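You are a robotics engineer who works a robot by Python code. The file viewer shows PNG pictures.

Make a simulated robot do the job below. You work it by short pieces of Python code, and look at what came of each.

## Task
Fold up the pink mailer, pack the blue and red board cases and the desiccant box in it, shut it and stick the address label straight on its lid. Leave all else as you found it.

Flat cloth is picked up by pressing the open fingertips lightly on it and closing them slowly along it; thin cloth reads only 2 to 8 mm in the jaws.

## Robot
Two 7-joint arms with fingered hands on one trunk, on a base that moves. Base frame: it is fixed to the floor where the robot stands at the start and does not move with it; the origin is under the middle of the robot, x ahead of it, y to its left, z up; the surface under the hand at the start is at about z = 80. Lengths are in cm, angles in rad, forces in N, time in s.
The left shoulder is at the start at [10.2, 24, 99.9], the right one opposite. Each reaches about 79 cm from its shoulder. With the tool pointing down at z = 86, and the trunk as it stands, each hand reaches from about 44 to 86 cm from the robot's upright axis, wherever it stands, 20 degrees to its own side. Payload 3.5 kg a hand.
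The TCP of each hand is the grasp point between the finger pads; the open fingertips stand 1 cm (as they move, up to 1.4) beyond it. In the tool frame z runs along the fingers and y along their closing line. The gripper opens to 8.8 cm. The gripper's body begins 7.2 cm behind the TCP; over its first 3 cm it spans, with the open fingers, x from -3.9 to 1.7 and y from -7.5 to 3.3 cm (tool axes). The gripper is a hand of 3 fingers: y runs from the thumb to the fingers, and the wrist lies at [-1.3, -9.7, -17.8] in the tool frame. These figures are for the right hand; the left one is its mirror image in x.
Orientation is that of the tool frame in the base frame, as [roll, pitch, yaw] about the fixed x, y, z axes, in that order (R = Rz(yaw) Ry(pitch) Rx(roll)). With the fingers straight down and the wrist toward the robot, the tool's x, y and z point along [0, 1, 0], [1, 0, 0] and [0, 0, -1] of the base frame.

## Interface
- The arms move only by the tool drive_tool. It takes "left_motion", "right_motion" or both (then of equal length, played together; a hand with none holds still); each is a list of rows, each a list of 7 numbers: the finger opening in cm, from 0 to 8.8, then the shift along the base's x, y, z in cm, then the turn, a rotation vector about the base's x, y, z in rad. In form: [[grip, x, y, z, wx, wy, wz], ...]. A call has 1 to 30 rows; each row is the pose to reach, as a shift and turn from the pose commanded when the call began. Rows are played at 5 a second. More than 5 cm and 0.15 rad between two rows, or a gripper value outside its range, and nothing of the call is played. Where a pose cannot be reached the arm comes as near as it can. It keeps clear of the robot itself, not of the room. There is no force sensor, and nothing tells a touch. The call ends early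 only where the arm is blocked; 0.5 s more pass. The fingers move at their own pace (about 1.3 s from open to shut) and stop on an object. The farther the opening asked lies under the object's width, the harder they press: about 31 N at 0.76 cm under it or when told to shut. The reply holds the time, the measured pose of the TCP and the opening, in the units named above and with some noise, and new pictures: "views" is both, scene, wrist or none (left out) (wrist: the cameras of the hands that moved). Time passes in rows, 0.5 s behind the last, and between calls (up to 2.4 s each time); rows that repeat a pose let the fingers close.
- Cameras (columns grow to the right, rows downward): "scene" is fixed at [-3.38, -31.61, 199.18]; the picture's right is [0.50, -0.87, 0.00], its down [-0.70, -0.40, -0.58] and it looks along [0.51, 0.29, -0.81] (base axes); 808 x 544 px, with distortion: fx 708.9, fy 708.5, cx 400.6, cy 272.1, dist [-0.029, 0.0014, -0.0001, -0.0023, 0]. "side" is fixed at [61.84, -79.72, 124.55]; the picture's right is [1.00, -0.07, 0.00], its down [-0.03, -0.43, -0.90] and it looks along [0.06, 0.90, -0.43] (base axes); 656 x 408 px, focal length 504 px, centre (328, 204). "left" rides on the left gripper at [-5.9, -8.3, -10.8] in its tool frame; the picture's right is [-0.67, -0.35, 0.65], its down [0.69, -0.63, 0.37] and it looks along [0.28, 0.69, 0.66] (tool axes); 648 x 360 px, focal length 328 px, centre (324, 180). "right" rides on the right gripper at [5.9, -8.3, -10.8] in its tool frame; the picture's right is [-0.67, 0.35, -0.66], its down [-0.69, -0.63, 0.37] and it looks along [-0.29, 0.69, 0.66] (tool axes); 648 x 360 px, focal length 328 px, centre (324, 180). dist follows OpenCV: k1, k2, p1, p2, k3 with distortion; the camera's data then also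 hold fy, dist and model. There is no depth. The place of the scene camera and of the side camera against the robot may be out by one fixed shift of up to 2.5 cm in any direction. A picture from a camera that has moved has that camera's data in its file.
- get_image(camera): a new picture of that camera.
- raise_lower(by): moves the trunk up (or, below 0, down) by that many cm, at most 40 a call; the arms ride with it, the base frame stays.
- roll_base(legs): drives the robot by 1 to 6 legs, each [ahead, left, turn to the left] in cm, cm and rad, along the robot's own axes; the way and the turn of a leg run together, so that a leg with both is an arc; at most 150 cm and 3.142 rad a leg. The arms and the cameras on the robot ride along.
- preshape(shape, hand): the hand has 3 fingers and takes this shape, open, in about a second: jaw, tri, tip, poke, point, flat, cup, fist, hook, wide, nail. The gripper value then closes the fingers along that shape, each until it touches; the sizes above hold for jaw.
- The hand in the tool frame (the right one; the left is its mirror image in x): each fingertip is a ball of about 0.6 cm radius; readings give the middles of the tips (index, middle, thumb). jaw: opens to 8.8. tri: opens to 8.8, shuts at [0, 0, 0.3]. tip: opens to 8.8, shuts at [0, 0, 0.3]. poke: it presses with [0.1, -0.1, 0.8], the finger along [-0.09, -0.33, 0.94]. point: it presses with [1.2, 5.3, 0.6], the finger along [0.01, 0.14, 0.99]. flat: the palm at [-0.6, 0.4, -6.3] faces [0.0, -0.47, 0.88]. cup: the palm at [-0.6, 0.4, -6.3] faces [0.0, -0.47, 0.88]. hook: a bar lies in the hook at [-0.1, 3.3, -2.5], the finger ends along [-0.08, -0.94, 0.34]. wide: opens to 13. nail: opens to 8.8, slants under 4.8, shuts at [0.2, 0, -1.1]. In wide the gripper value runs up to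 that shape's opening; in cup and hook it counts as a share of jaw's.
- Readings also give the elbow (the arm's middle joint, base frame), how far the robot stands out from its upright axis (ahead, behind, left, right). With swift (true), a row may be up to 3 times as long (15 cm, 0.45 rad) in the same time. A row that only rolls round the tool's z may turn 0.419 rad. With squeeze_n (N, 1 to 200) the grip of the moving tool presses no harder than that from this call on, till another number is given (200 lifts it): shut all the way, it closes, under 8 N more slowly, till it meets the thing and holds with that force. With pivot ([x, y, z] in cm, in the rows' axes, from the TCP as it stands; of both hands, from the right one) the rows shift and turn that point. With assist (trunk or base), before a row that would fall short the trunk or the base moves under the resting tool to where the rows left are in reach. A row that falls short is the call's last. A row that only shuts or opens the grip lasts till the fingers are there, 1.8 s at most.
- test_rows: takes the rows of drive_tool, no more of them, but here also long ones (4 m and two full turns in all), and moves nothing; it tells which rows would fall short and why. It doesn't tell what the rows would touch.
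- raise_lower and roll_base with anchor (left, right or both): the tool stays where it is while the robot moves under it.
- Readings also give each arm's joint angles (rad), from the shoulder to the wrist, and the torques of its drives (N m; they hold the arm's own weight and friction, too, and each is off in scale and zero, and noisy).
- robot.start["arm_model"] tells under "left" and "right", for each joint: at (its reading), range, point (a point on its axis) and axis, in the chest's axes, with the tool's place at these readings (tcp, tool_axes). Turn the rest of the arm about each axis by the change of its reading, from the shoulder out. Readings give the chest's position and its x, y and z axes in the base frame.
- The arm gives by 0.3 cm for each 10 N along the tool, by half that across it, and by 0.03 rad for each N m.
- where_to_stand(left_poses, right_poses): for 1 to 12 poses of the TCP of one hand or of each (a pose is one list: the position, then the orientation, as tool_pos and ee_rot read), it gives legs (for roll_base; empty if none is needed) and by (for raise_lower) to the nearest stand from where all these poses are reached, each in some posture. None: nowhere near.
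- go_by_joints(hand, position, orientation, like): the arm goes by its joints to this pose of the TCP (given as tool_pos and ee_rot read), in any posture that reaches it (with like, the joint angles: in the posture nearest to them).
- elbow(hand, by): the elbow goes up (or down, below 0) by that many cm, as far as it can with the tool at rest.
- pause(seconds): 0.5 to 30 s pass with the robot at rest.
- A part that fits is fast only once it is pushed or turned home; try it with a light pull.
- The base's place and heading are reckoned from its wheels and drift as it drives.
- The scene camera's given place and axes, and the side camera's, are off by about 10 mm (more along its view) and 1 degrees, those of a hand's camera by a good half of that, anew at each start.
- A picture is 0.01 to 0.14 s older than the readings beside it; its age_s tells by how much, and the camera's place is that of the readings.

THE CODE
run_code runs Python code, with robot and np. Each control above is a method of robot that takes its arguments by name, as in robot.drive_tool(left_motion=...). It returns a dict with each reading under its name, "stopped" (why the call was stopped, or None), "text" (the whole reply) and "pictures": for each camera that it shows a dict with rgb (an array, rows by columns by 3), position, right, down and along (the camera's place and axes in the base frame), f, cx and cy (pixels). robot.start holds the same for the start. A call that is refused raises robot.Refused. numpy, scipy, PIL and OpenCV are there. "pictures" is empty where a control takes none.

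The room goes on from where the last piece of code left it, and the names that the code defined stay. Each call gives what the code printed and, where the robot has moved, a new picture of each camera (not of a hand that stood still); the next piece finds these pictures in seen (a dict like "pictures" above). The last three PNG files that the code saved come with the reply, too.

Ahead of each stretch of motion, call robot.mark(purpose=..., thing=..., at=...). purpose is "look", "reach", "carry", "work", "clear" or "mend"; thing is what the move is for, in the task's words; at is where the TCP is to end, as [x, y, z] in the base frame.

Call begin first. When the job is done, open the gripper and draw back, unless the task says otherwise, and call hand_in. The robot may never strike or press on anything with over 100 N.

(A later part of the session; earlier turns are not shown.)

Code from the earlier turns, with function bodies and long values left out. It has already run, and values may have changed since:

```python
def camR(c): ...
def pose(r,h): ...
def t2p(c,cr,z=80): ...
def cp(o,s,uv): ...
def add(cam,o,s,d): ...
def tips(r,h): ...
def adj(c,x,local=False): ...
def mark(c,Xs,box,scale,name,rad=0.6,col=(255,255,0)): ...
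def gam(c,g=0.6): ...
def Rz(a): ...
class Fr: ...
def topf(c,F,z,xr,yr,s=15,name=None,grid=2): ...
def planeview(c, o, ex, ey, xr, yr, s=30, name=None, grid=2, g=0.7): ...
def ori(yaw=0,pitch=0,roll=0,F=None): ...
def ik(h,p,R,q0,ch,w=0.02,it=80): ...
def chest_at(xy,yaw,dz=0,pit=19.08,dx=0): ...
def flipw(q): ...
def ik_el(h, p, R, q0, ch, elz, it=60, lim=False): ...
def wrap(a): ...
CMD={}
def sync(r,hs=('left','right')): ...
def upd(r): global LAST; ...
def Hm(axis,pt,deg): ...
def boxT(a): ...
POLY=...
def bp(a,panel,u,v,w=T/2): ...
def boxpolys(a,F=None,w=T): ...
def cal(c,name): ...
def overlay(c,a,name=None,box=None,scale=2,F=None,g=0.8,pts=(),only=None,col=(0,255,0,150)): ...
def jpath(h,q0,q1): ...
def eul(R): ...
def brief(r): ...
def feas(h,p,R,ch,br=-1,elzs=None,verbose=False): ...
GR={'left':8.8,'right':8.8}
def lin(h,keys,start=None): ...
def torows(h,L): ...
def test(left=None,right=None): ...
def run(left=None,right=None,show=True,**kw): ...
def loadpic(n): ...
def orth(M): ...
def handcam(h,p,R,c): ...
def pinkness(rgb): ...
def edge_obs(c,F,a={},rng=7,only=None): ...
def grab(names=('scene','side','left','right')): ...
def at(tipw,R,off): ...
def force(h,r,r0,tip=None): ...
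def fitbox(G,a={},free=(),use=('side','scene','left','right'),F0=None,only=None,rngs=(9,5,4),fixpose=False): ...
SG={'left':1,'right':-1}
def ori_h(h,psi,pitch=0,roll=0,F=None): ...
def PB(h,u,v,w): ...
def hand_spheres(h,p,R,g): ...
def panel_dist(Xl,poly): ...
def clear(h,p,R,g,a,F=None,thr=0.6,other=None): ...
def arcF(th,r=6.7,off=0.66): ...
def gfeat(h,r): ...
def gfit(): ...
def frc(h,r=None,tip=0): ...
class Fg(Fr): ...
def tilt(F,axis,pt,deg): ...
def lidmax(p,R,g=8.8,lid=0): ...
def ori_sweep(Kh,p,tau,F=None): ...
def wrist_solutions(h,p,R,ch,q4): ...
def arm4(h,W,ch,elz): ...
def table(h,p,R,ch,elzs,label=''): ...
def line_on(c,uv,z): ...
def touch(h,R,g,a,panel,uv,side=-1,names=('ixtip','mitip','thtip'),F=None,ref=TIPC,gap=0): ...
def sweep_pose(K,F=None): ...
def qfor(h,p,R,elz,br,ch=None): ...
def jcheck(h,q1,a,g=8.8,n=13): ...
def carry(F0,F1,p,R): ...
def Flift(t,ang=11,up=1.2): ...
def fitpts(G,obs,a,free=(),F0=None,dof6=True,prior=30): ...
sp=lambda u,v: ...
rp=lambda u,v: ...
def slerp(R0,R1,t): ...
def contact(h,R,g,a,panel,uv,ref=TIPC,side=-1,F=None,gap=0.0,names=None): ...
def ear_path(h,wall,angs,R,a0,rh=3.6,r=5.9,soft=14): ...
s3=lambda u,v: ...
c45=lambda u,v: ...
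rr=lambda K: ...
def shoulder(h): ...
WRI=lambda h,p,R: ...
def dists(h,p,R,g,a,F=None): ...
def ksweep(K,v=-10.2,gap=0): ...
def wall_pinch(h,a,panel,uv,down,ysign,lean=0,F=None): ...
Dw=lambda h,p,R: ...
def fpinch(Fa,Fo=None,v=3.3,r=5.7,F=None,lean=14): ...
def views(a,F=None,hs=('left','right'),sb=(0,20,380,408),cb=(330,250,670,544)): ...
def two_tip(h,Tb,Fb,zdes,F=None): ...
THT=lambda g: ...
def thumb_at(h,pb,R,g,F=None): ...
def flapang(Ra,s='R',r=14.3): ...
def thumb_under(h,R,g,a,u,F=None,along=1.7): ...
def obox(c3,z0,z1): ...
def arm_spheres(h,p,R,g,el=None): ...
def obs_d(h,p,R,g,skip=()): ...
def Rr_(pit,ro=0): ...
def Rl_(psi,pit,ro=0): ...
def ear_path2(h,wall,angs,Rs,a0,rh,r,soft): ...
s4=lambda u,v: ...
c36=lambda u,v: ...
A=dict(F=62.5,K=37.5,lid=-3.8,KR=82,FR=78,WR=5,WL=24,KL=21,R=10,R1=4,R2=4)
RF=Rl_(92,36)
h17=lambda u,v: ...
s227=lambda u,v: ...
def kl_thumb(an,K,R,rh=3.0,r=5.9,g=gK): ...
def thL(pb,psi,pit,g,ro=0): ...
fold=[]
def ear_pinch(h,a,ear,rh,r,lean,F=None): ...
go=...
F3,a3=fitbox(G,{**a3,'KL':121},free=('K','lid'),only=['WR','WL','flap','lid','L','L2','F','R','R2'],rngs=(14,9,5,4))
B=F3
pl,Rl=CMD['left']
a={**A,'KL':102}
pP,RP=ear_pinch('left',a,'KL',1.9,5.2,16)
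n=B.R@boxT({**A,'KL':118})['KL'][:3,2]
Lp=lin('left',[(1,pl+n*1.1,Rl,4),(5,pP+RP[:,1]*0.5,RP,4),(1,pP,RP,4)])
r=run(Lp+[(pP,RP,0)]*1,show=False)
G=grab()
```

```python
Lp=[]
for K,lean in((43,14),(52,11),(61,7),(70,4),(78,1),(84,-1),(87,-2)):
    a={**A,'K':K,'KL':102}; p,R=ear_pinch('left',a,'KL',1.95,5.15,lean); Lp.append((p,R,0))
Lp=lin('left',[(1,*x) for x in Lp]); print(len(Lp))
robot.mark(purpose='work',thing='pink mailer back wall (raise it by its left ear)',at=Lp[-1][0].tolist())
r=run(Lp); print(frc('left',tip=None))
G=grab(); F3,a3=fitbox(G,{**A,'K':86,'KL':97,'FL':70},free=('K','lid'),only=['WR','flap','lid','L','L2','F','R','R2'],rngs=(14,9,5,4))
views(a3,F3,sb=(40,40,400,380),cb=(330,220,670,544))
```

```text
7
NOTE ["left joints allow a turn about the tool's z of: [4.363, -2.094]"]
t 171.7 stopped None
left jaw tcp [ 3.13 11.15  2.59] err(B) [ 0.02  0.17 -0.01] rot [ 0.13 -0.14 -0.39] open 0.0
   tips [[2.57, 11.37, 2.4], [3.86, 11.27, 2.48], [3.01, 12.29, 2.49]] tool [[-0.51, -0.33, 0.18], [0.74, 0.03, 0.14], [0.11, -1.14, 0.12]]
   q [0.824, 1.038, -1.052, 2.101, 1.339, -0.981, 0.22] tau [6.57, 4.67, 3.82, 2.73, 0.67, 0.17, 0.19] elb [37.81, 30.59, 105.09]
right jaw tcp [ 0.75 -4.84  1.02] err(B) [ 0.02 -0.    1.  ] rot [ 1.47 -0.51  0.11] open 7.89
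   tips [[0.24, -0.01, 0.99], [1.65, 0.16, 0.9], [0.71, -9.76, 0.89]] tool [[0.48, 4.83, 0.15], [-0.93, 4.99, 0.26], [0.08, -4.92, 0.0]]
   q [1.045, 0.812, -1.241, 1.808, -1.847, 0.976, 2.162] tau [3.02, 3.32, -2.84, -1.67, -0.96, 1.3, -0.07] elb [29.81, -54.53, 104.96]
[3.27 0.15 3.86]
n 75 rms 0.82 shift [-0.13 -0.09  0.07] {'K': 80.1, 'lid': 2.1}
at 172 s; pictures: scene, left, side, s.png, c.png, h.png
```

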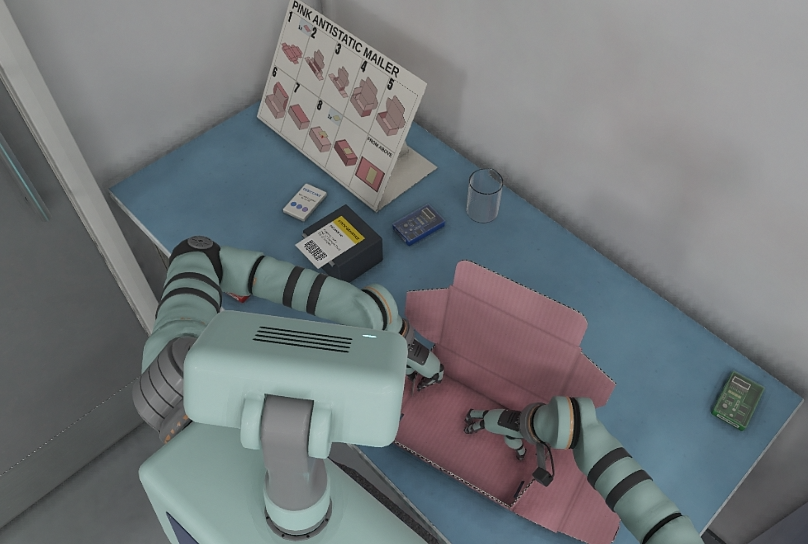

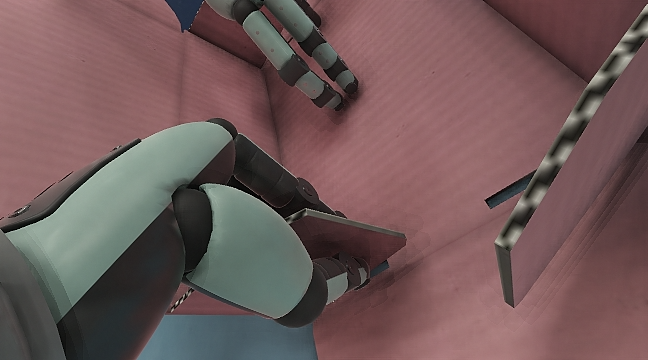

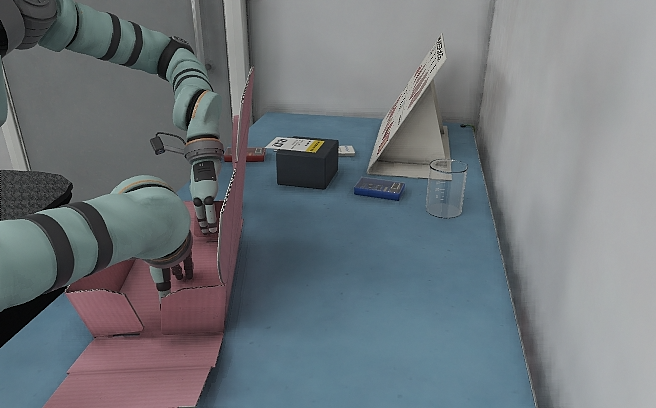

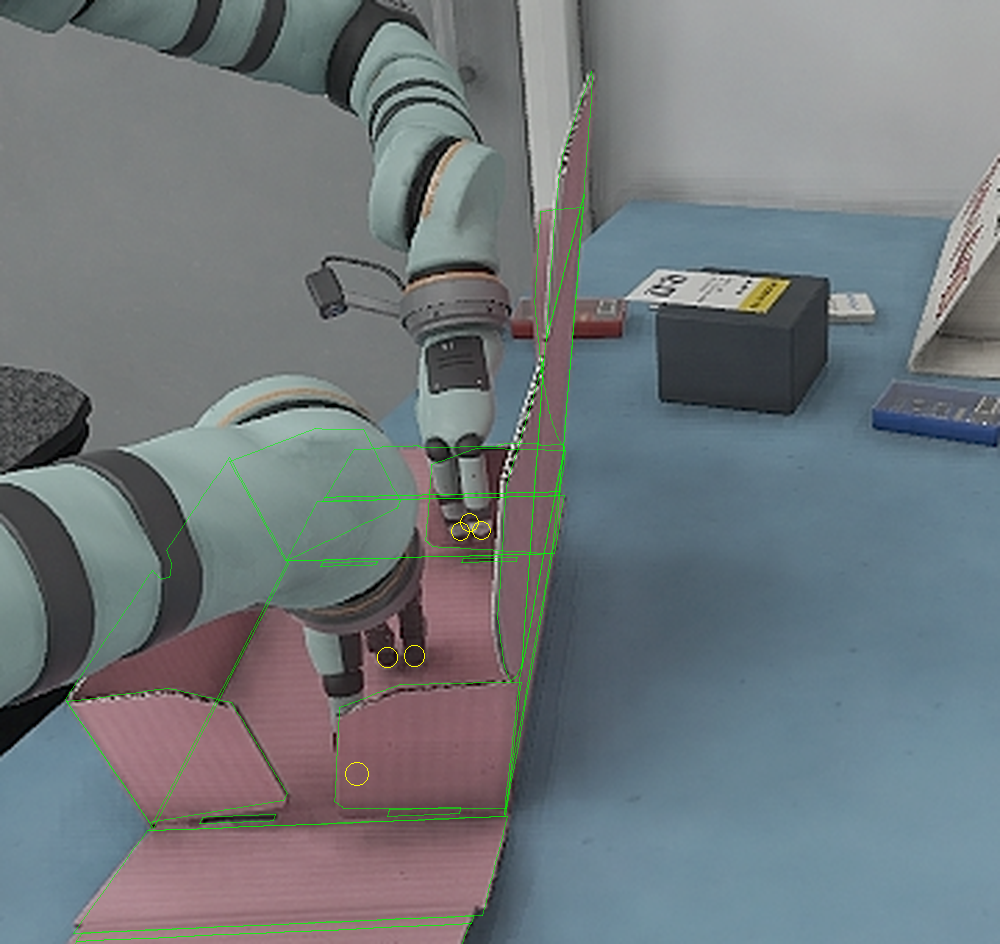

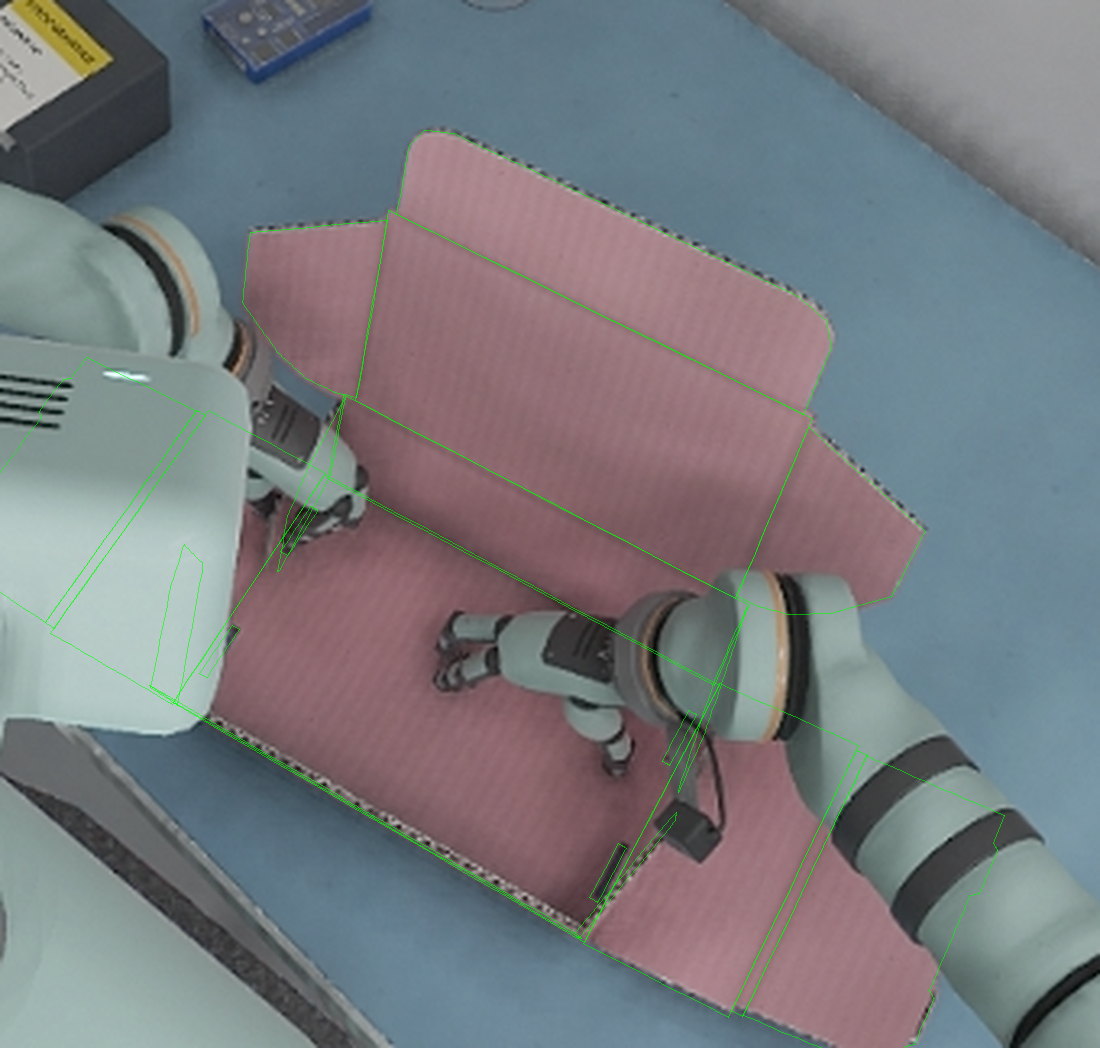

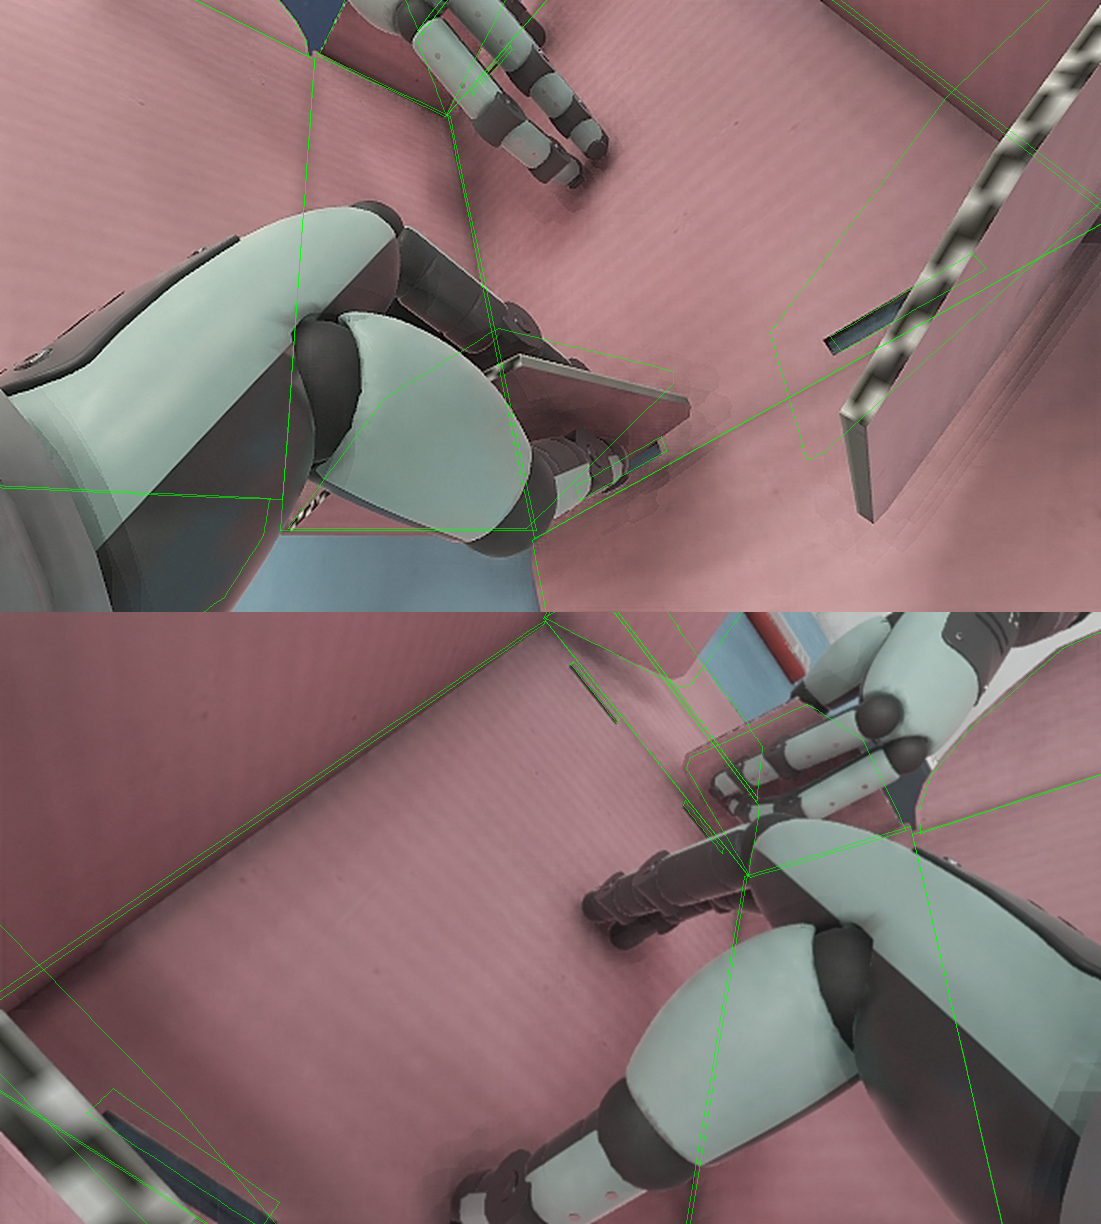

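```python
B=F3; A.update(K=84,lid=0,KL=92,FL=64)
pl,Rl=CMD['left']; q=B.l(pl); print(q)
RS=Rl_(80,0,0)
Lp=lin('left',[(1,B.w((q[0]-0.15,q[1],1.8)),Rl,0),(1,B.w((q[0]-0.15,q[1],1.05)),RS,0),(1,B.w((q[0]-0.15,q[1],1.05)),RS,8.8)])
robot.mark(purpose='work',thing='pink mailer (hold base and back wall)',at=B.w((q[0]-0.3,q[1],-0.1)).tolist())
r=run(Lp[:2],show=False); r=run(Lp[2:],show=False)
r=run(lin('left',[(2,B.w((q[0]-0.3,q[1],-0.1)),RS,8.8)])); print(frc('left',tip=None))
G=grab(); F3,a3=fitbox(G,A,free=('K','lid'),only=['WR','flap','lid','L','L2','F','R','R2'],rngs=(14,9,5,4))
views(a3,F3,sb=(40,40,400,380),cb=(330,220,670,544))
```

```text
[ 3.26 11.06  2.6 ]
NOTE ["left joints allow a turn about the tool's z of: [4.189, -2.269]"]
NOTE ["left joints allow a turn about the tool's z of: [4.189, -2.269]"]
NOTE ["left joints allow a turn about the tool's z of: [4.189, -2.269]"]
t 179.0 stopped None
left jaw tcp [ 2.88 10.98  0.78] err(B) [-0.08 -0.08  0.88] rot [-1.46 -0.84 -0.01] open 8.14
   tips [[3.24, 6.0, 0.75], [4.75, 6.36, 0.72], [2.02, 15.99, 0.51]] tool [[-0.51, 4.96, 0.16], [1.04, 4.87, 0.21], [0.02, -5.09, 0.13]]
   q [0.796, 1.026, -1.079, 2.042, 1.363, -0.876, 0.089] tau [0.2, 4.8, -3.65, -1.9, 0.04, -2.4, -0.08] elb [37.28, 30.6, 103.82]
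right jaw tcp [ 0.95 -4.61  0.84] err(B) [0.09 0.14 0.82] rot [ 1.58 -0.74  0.06] open 7.74
   tips [[0.45, 0.22, 0.82], [1.91, 0.37, 0.63], [1.01, -9.49, 0.64]] tool [[0.48, 4.83, 0.15], [-0.98, 4.97, 0.36], [-0.04, -4.89, 0.07]]
   q [1.045, 0.808, -1.241, 1.799, -1.843, 0.976, 2.155] tau [2.62, 3.58, -3.01, -1.58, -1.04, 1.33, -0.1] elb [29.3, -54.32, 104.64]
[ 2.77 -1.   26.88]
n 21 rms 0.36 shift [ 0.1  -0.4   0.35] {'K': 84.0, 'lid': 0.0}
at 179 s; pictures: scene, left, side, s.png, c.png, h.png
```

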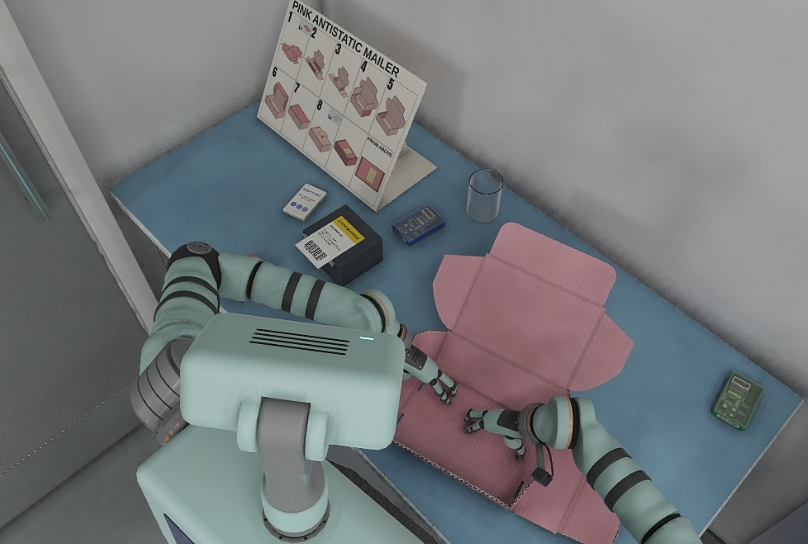

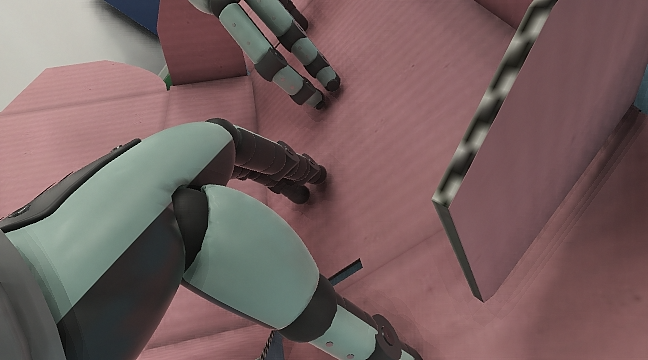

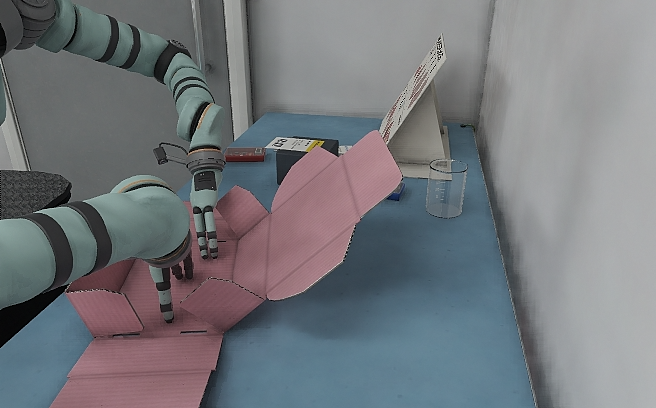

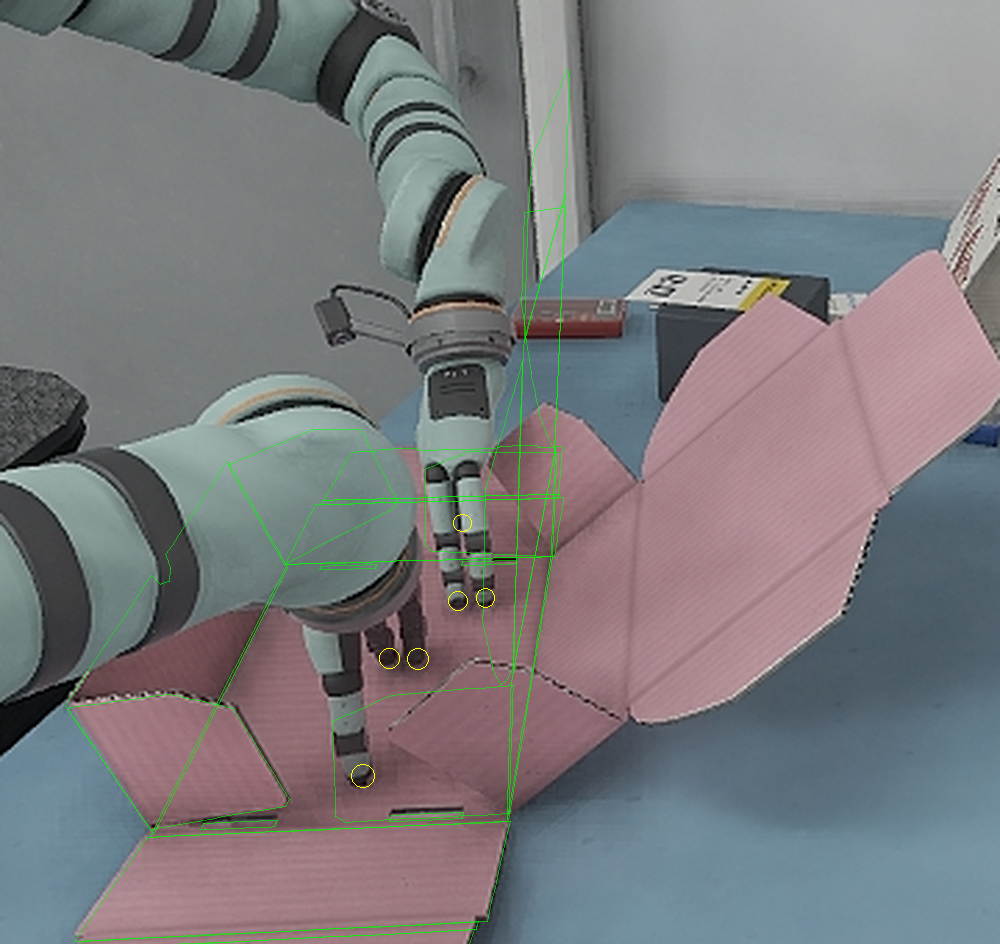

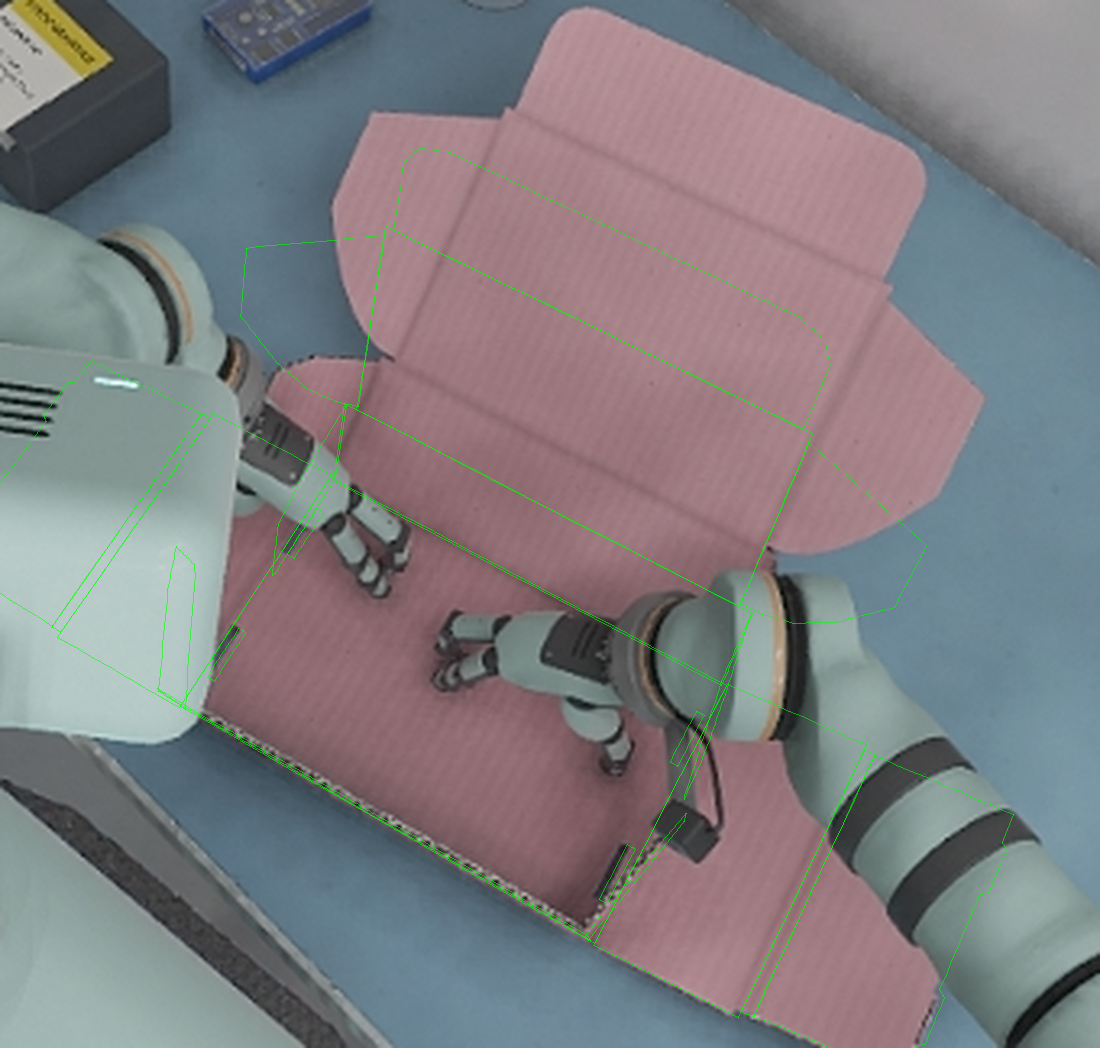

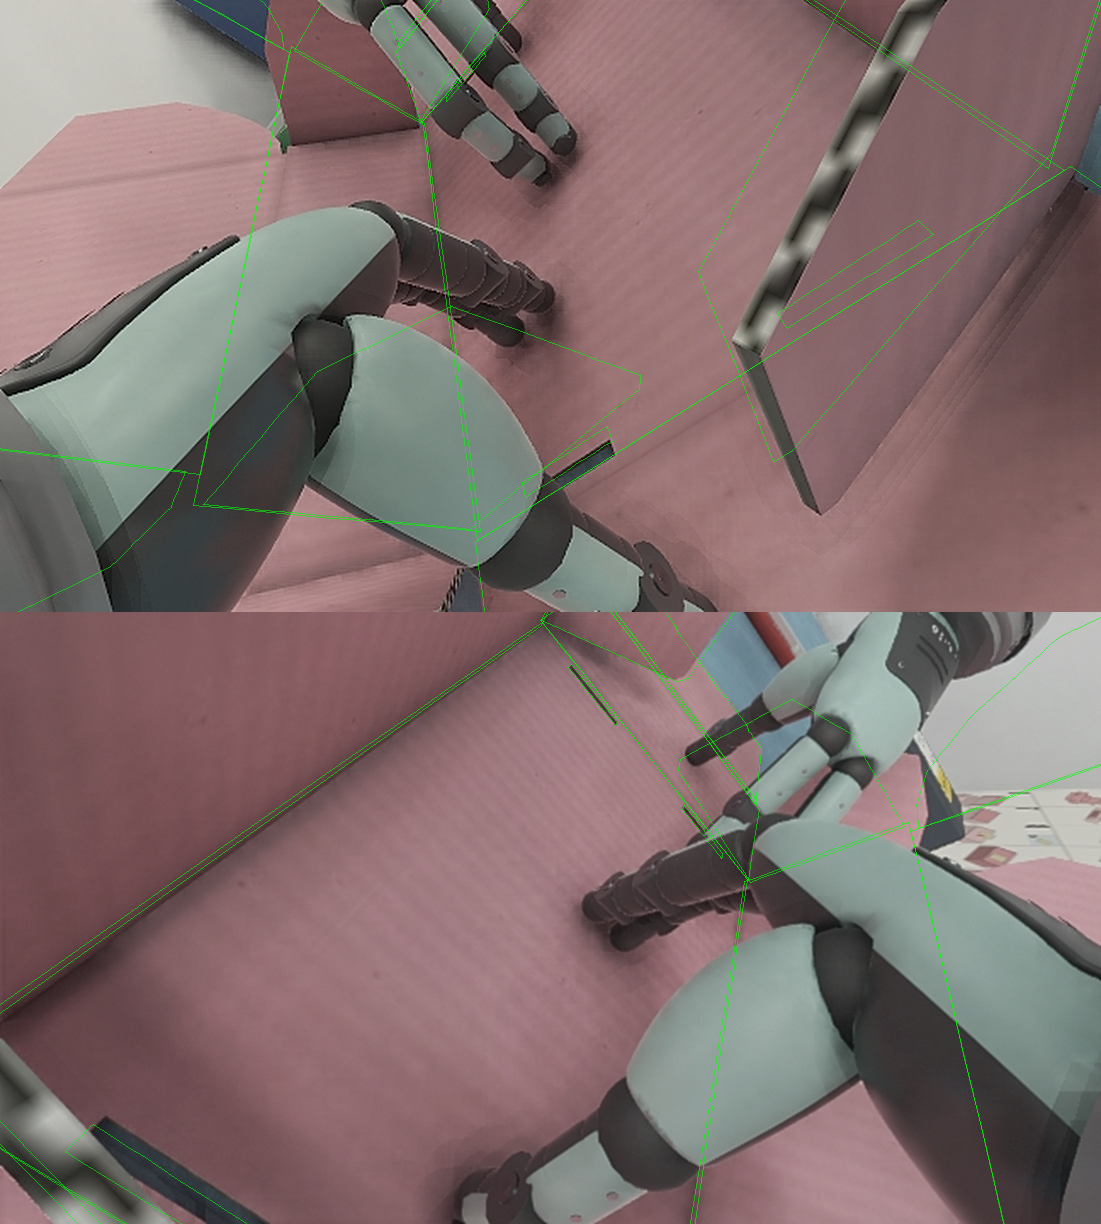

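```python
s278=lambda u,v:np.array([40+u/2.778,40+v/2.778]); c324=lambda u,v:np.array([330+u/3.235,220+v/3.235])
obs=[('side','KL',(13.9,19.7),s278(545,403)),('side','KL',(15.2,17.2),s278(584,420)),('side','KL',(15.5,12.05),s278(637,478)),('side','KR',(8.5,-19.5),s278(391,735)),('side','KR',(13.9,-19.7),s278(474,661)),('side','lid',(31.4,-11.3),s278(891,497)),('side','lid',(15.7,-11.3),s278(630,716)),
('scene','KL',(13.9,19.7),c324(275,377)),('scene','lid',(31.4,-11.3),c324(891,287)),('scene','lid',(31.4,11.3),c324(506,108)),('scene','WL',(28.35,18.05),c324(372,113)),('scene','WR',(28.35,-18.05),c324(984,397)),('side','WL',(28.35,18.05),s278(772,292)),
('left','FL',(-8.5,19.5),h17(822,512)),('left','FL',(-13.9,19.7),h17(745,347)),('right','FL',(-8.5,19.5),h17(685,678-612)),('side','FR',(-15.5,-12.05),s278(70,703)),('side','FR',(-8.5,-19.5),s278(289,803)),('side','base',(4.25,-11.72),s278(426,810)),('left','base',(2.6,11.72),h17(612,447))]
Fm,am=fitpts(G,obs,{**A,'K':43,'KL':68},free=('K','lid','KL','KR','FL','F','FR','WL','WR'),dof6=False)
B=Fr(Fm.o,np.arctan2(Fm.R[1,0],Fm.R[0,0])); A=am
views(A,B,sb=(40,40,400,380),cb=(330,220,670,544),hs=('left',))
```

```text
pose [ 0.16 -0.01  0.    0.    0.    0.22] {'K': 42.0, 'lid': -0.2, 'KL': 63.1, 'KR': 79.1, 'FL': 60.3, 'F': 72.9, 'FR': 76.1, 'WL': 16.2, 'WR': 9.7} res [0.4 0.3 2.3 0.1 0.7 1.2 3.2 2.1 0.5 0.1 1.1 0.1 0.6 1.9 0.7 0.8 1.7 0.2 1.3 0.2]
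at 179 s; pictures: s.png, c.png, h.png
```

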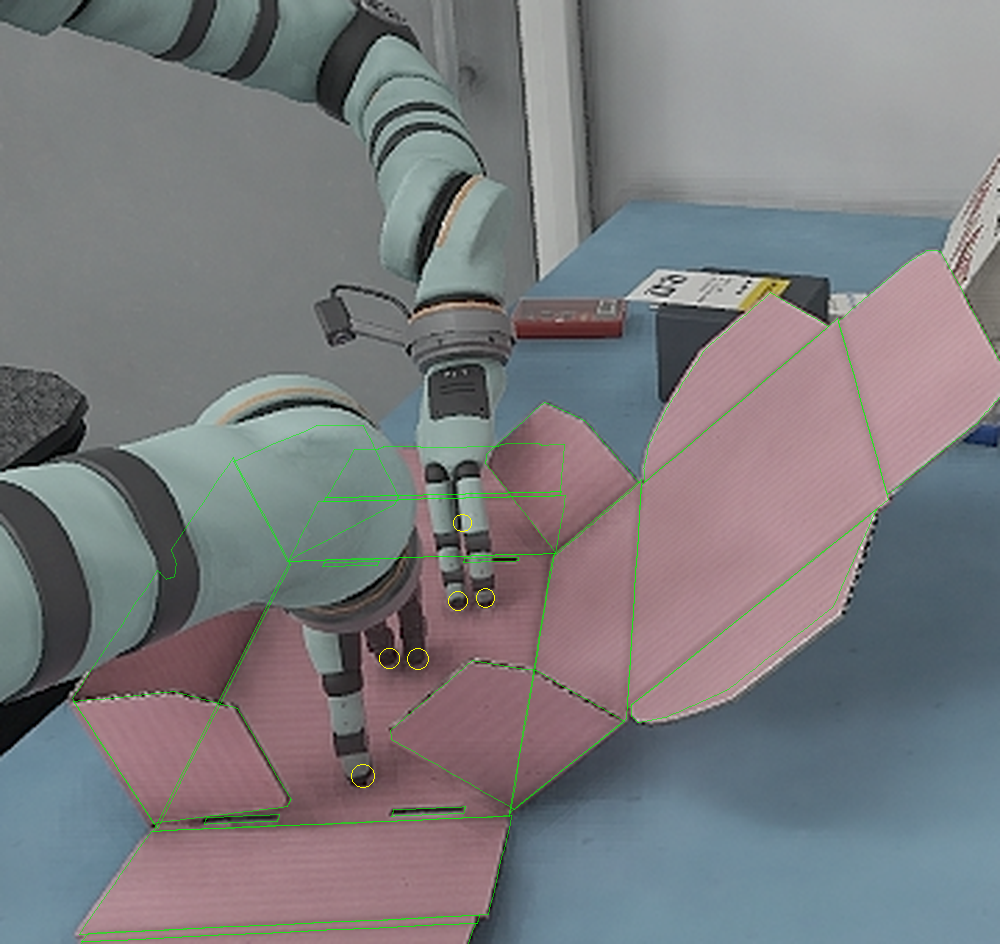

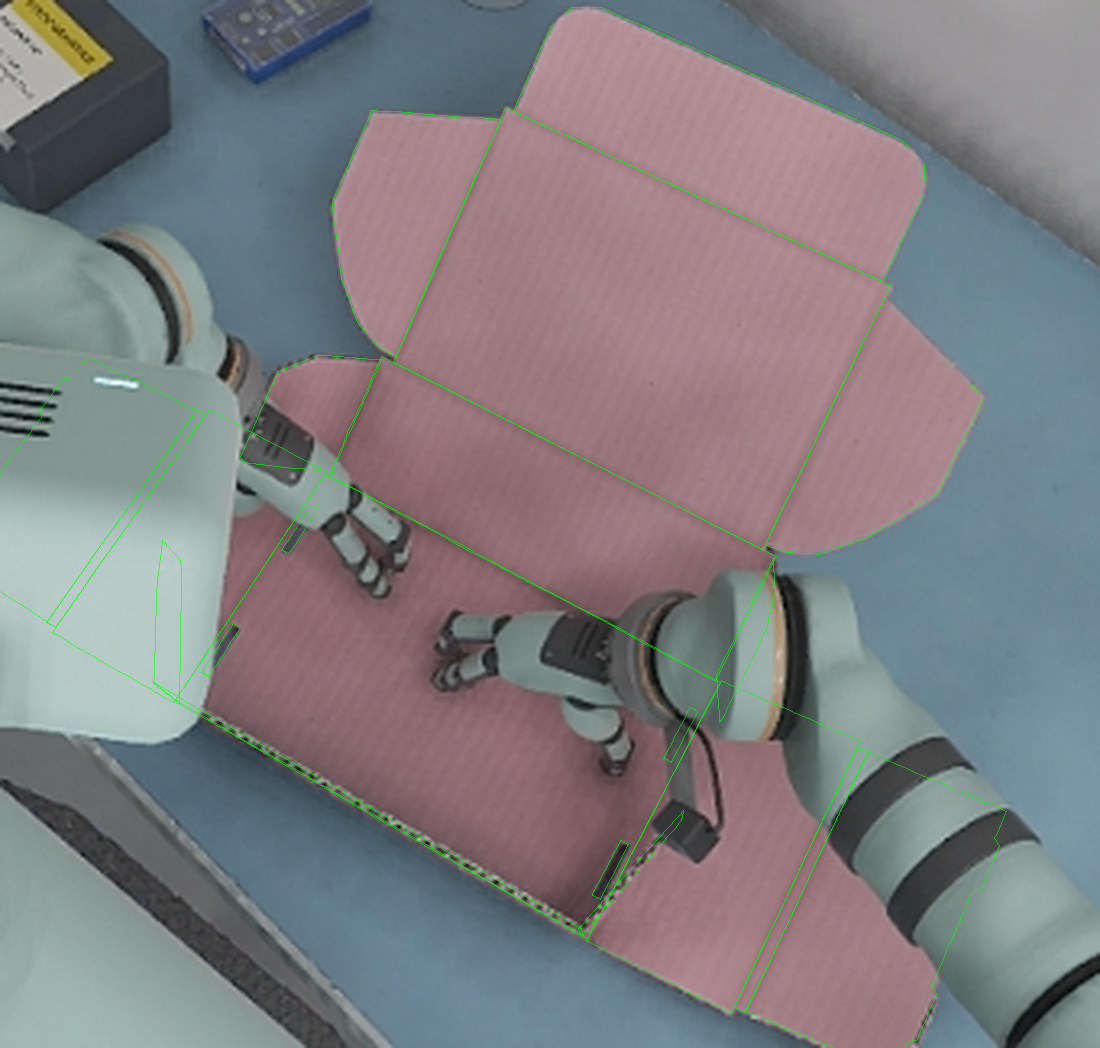

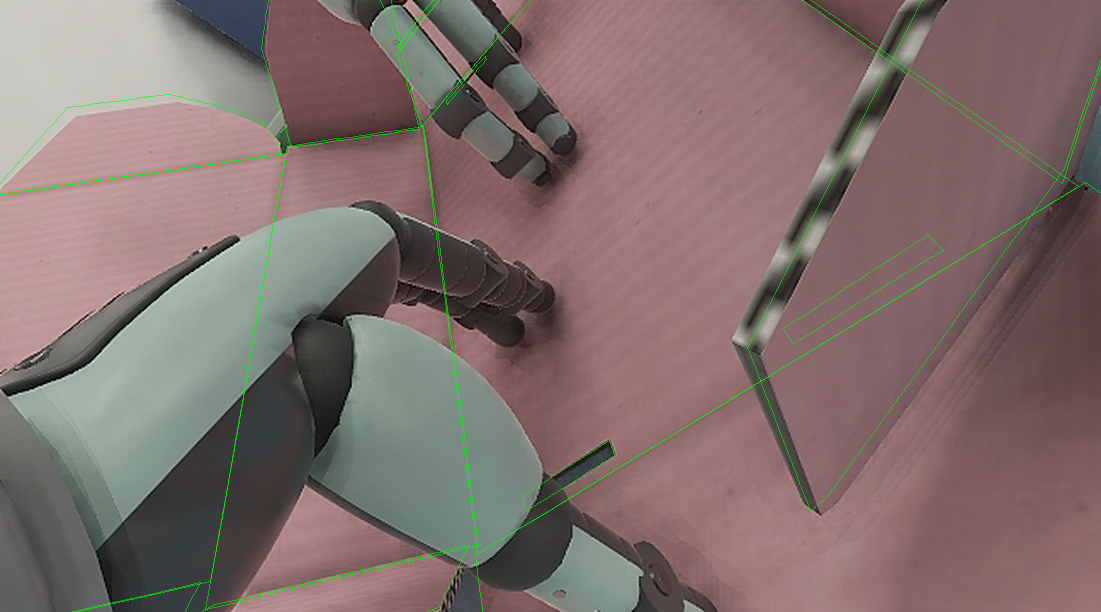

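```python
pl,Rl=CMD['left']
pP,RP=ear_pinch('left',{**A,'KL':68},'KL',2.3,5.3,14)
print(B.l(pP),eul(RP) if 0 else '')
Lp=lin('left',[(1,pl+[0,0,2.0],Rl,8.8),(1,B.w((1.6,12.6,3.2)),slerp(Rl,RP,0.2),8),(1,B.w((1.3,14.4,4.7)),slerp(Rl,RP,0.4),6.5),(1,B.w((1.9,15.4,5.4)),slerp(Rl,RP,0.6),5.5),(1,B.w((4.0,15.0,5.5)),slerp(Rl,RP,0.8),5),(1,pP,RP,5)])
for l in Lp: print(B.l(l[0]).round(1),Dw('left',*l[:2]),clear('left',*l,A,thr=0.9,other=(*CMD['right'],8.8)),obs_d('left',*l))
up=[]
for K,an,lean in((48,76,13),(56,85,10),(65,94,7),(73,102,4),(80,108,1),(85,112,-1),(89,113,-2)):
    a={**A,'K':K,'KL':an}; p,R=ear_pinch('left',a,'KL',2.3,5.3,lean); up.append((p,R,0)); print(K,B.l(p).round(1),Dw('left',p,R),clear('left',p,R,0.3,a,thr=0.6,other=(*CMD['right'],8.8)),obs_d('left',p,R,0))
up=lin('left',[(1,*x) for x in up],start=(pP,RP,0))
r=test(Lp+up)
```

```text
[ 6.56 14.1   5.56] 
[ 2.8 11.1  1.9] 36.4 [] {}
[ 1.6 12.6  3.2] 36.2 [] {}
[ 1.3 14.4  4.7] 37.0 [] {}
[ 1.9 15.4  5.4] 39.3 [] {}
[ 4.  15.   5.5] 43.3 [] {}
[ 6.6 14.1  5.6] 47.8 [] {}
48 [ 5.8 13.4  5.5] 45.2 ['KL:thtip 0.10'] {}
56 [ 5.  12.5  5.2] 42.1 ['KL:thtip 0.10'] {}
65 [ 4.3 11.7  4.7] 39.4 ['KL:thtip 0.10'] {}
73 [ 3.8 10.9  4.1] 37.4 ['KL:thtip 0.10'] {}
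80 [ 3.5 10.4  3.5] 35.8 ['KL:thtip 0.10'] {}
85 [ 3.4 10.1  3.1] 34.8 ['KL:thtip 0.10'] {}
89 [ 3.2 10.   2.8] 34.4 ['KL:thtip 0.10'] {}
every row is in reach
left fingertips at the last pose, as now bent (base frame): [[49.2, -11.8, 82.5], [50.5, -11.2, 82.4], [45.9, -2.3, 82.7]]
at 181 s; pictures: scene, left, side
```

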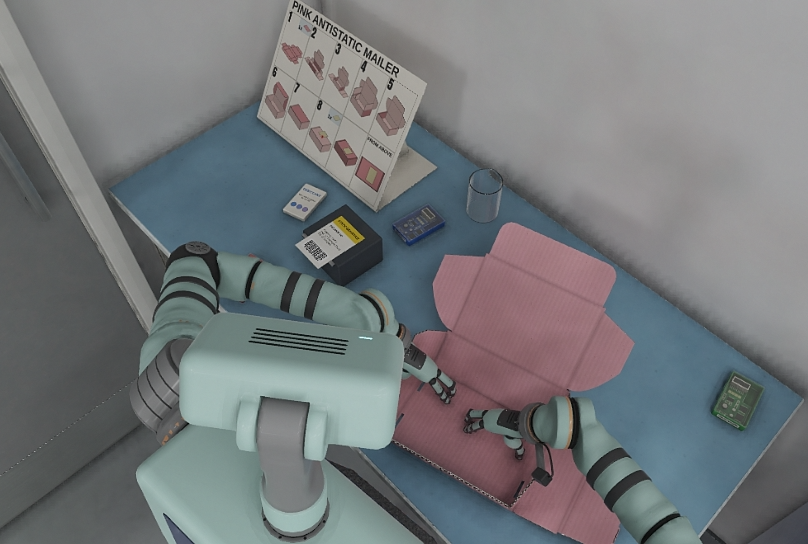

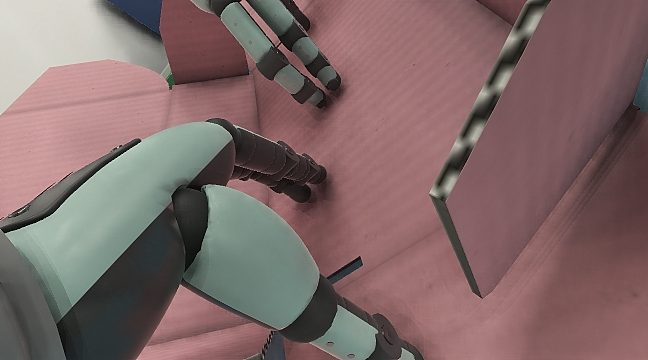

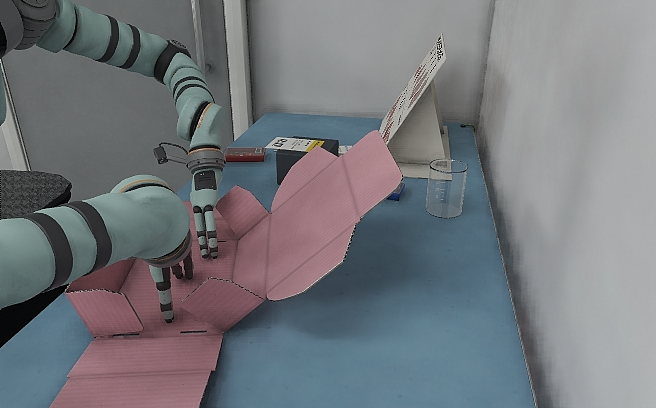

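```python
import inspect
G=grab(); views(A); brief(LAST); print(A)
print('B',B.o,B.yaw)
for p,R,g in Lp: print(np.round(B.l(p),2),round(g,1),clear('left',p,R,g,A,other=(*CMD['right'],GR['right'])))
print('up')
for p,R,g in up: print(np.round(B.l(p),2),round(g,1),np.round(B.R.T@R[:,1],2),np.round(B.R.T@R[:,2],2))
print(POLY)
```

```text
t 179.0 stopped None
left jaw tcp [ 2.76 10.98  0.78] err(B) [-0.08 -0.08  0.88] rot [-1.46 -0.83 -0.01] open 8.14
   tips [[3.1, 6.0, 0.75], [4.62, 6.35, 0.72], [1.92, 15.99, 0.51]] tool [[-0.51, 4.96, 0.16], [1.04, 4.87, 0.21], [0.02, -5.09, 0.13]]
   q [0.796, 1.026, -1.079, 2.042, 1.363, -0.876, 0.089] tau [0.2, 4.8, -3.65, -1.9, 0.04, -2.4, -0.08] elb [37.28, 30.6, 103.82]
right jaw tcp [ 0.77 -4.6   0.84] err(B) [0.09 0.14 0.82] rot [ 1.58 -0.75  0.06] open 7.74
   tips [[0.29, 0.23, 0.82], [1.76, 0.38, 0.63], [0.82, -9.49, 0.64]] tool [[0.48, 4.83, 0.15], [-0.98, 4.97, 0.36], [-0.04, -4.89, 0.07]]
   q [1.045, 0.808, -1.241, 1.799, -1.843, 0.976, 2.155] tau [2.62, 3.58, -3.01, -1.58, -1.04, 1.33, -0.1] elb [29.3, -54.32, 104.64]
{'F': np.float64(72.93425129336433), 'K': np.float64(41.99424721944513), 'lid': np.float64(-0.1865896814639177), 'KR': np.float64(79.12185548326985), 'FR': np.float64(76.0733080622699), 'WR': np.float64(9.668789472632705), 'WL': np.float64(16.20601588902681), 'KL': np.float64(63.10626558538377), 'R': 10, 'R1': 3, 'R2': 3, 'FL': np.float64(60.2717367600886)}
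B [ 44.5  -16.94  80.11] -0.009722802102987257
[ 2.84 11.06  1.9 ] 8.8 []
[ 1.6 12.6  3.2] 8.0 []
[ 1.3 14.4  4.7] 6.5 []
[ 1.9 15.4  5.4] 5.5 []
[ 4.  15.   5.5] 5.0 []
[ 6.56 14.1   5.56] 5.0 []
up
[ 6.2  13.73  5.54] 0.0 [-0.22 -0.95  0.22] [-0.27 -0.16 -0.95]
[ 5.84 13.37  5.53] 0.0 [-0.18 -0.97  0.16] [-0.25 -0.11 -0.96]
[ 5.43 12.94  5.39] 0.0 [-0.13 -0.99  0.1 ] [-0.21 -0.08 -0.97]
[ 5.01 12.52  5.24] 0.0 [-0.07 -1.    0.05] [-0.18 -0.04 -0.98]
[ 4.64 12.1   4.98] 0.0 [-0.01 -1.    0.01] [-0.15 -0.01 -0.99]
[ 4.27 11.67  4.71] 0.0 [ 0.06 -1.   -0.03] [-0.12  0.02 -0.99]
[ 4.03 11.3   4.41] 0.0 [ 0.13 -0.99 -0.05] [-0.1   0.03 -0.99]
[ 3.79 10.93  4.1 ] 0.0 [ 0.2  -0.98 -0.06] [-0.08  0.05 -1.  ]
[ 3.5  10.4   3.53] 0.0 [ 0.3  -0.95 -0.05] [-0.03  0.05 -1.  ]
[ 3.35 10.05  3.11] 0.0 [ 0.37 -0.93 -0.03] [ 0.    0.04 -1.  ]
[3.2  9.97 2.77] 0.0 [ 0.39 -0.92 -0.01] [ 0.03  0.02 -1.  ]
{'base': [(-8.05, -12.3), (8.05, -12.3), (8.05, 12.3), (-8.05, 12.3)], 'F': [(-8.05, -12.05), (-8.05, 12.05), (-15.7, 12.05), (-15.7, 1.05), (-15, 0.8), (-14.65, 0), (-15, -0.8), (-15.7, -1.05), (-15.7, -12.05)], 'K': [(8.05, -12.05), (8.05, 12.05), (15.7, 12.05), (15.7, -12.05)], 'lid': [(15.7, -11.3), (15.7, 11.3), (31.4, 11.3), (31.4, -11.3)], 'flap': [(31.4, -10.85), (31.4, 10.85), (36.4, 10.85), (37.9, 10.2), (38.55, 8.7), (38.55, -8.7), (37.9, -10.2), (36.4, -10.85)], 'KL': [(8.33, 12.05), (8.33, 19.3), (8.7, 19.7), (13.9, 19.7), (15.2, 17.2), (15.5, 12.05)], 'FL': [(-8.33, 12.05), (-8.33, 19.3), (-8.7, 19.7), (-13.9, 19.7), (-15.2, 17.2), (-15.5, 12.05)], 'L': [(-8.15, 12.3), (8.15, 12.3), (8.15, 20.15), (-8.15, 20.15)], 'L1': [(-7.8, 20.15), (7.8, 20.15), (7.8, 20.75), (-7.8, 20.75)], 'L2': [(-7.75, 20.75), (7.75, 20.75), (7.45, 28.2), (5.8, 28.2), (5.5, 28.55), (3, 28.55), (2.7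, 28.2), (-2.7, 28.2), (-3, 28.55), (-5.5, 28.55), (-5.8, 28.2), (-7.45, 28.2)], 'WL': [(16, 11.3), (16.2, 12.5), (17, 14.1), (19, 15.9), (22.7, 18.05), (28.35, 18.05), (30.7, 11.3)], 'KR': [(8.33, -12.05), (8.33, -19.3), (8.7, -19.7), (13.9, -19.7), (15.2, -17.2), (15.5, -12.05)], 'FR': [(-8.33, -12.05), (-8.33, -19.3), (-8.7, -19.7), (-13.9, -19.7), (-15.2, -17.2), (-15.5, -12.05)], 'R': [(-8.15, -12.3), (8.15, -12.3), (8.15, -20.15), (-8.15, -20.15)], 'R1': [(-7.8, -20.15), (7.8, -20.15), (7.8, -20.75), (-7.8, -20.75)], 'R2': [(-7.75, -20.75), (7.75, -20.75), (7.45, -28.2), (5.8, -28.2), (5.5, -28.55), (3, -28.55), (2.7, -28.2), (-2.7, -28.2), (-3, -28.55), (-5.5, -28.55), (-5.8, -28.2), (-7.45, -28.2)], 'WR': [(16, -11.3), (16.2, -12.5), (17, -14.1), (19, -15.9), (22.7, -18.05), (28.35, -18.05), (30.7, -11.3)]}
at 184 s; pictures: s.png, c.png, h.png
```

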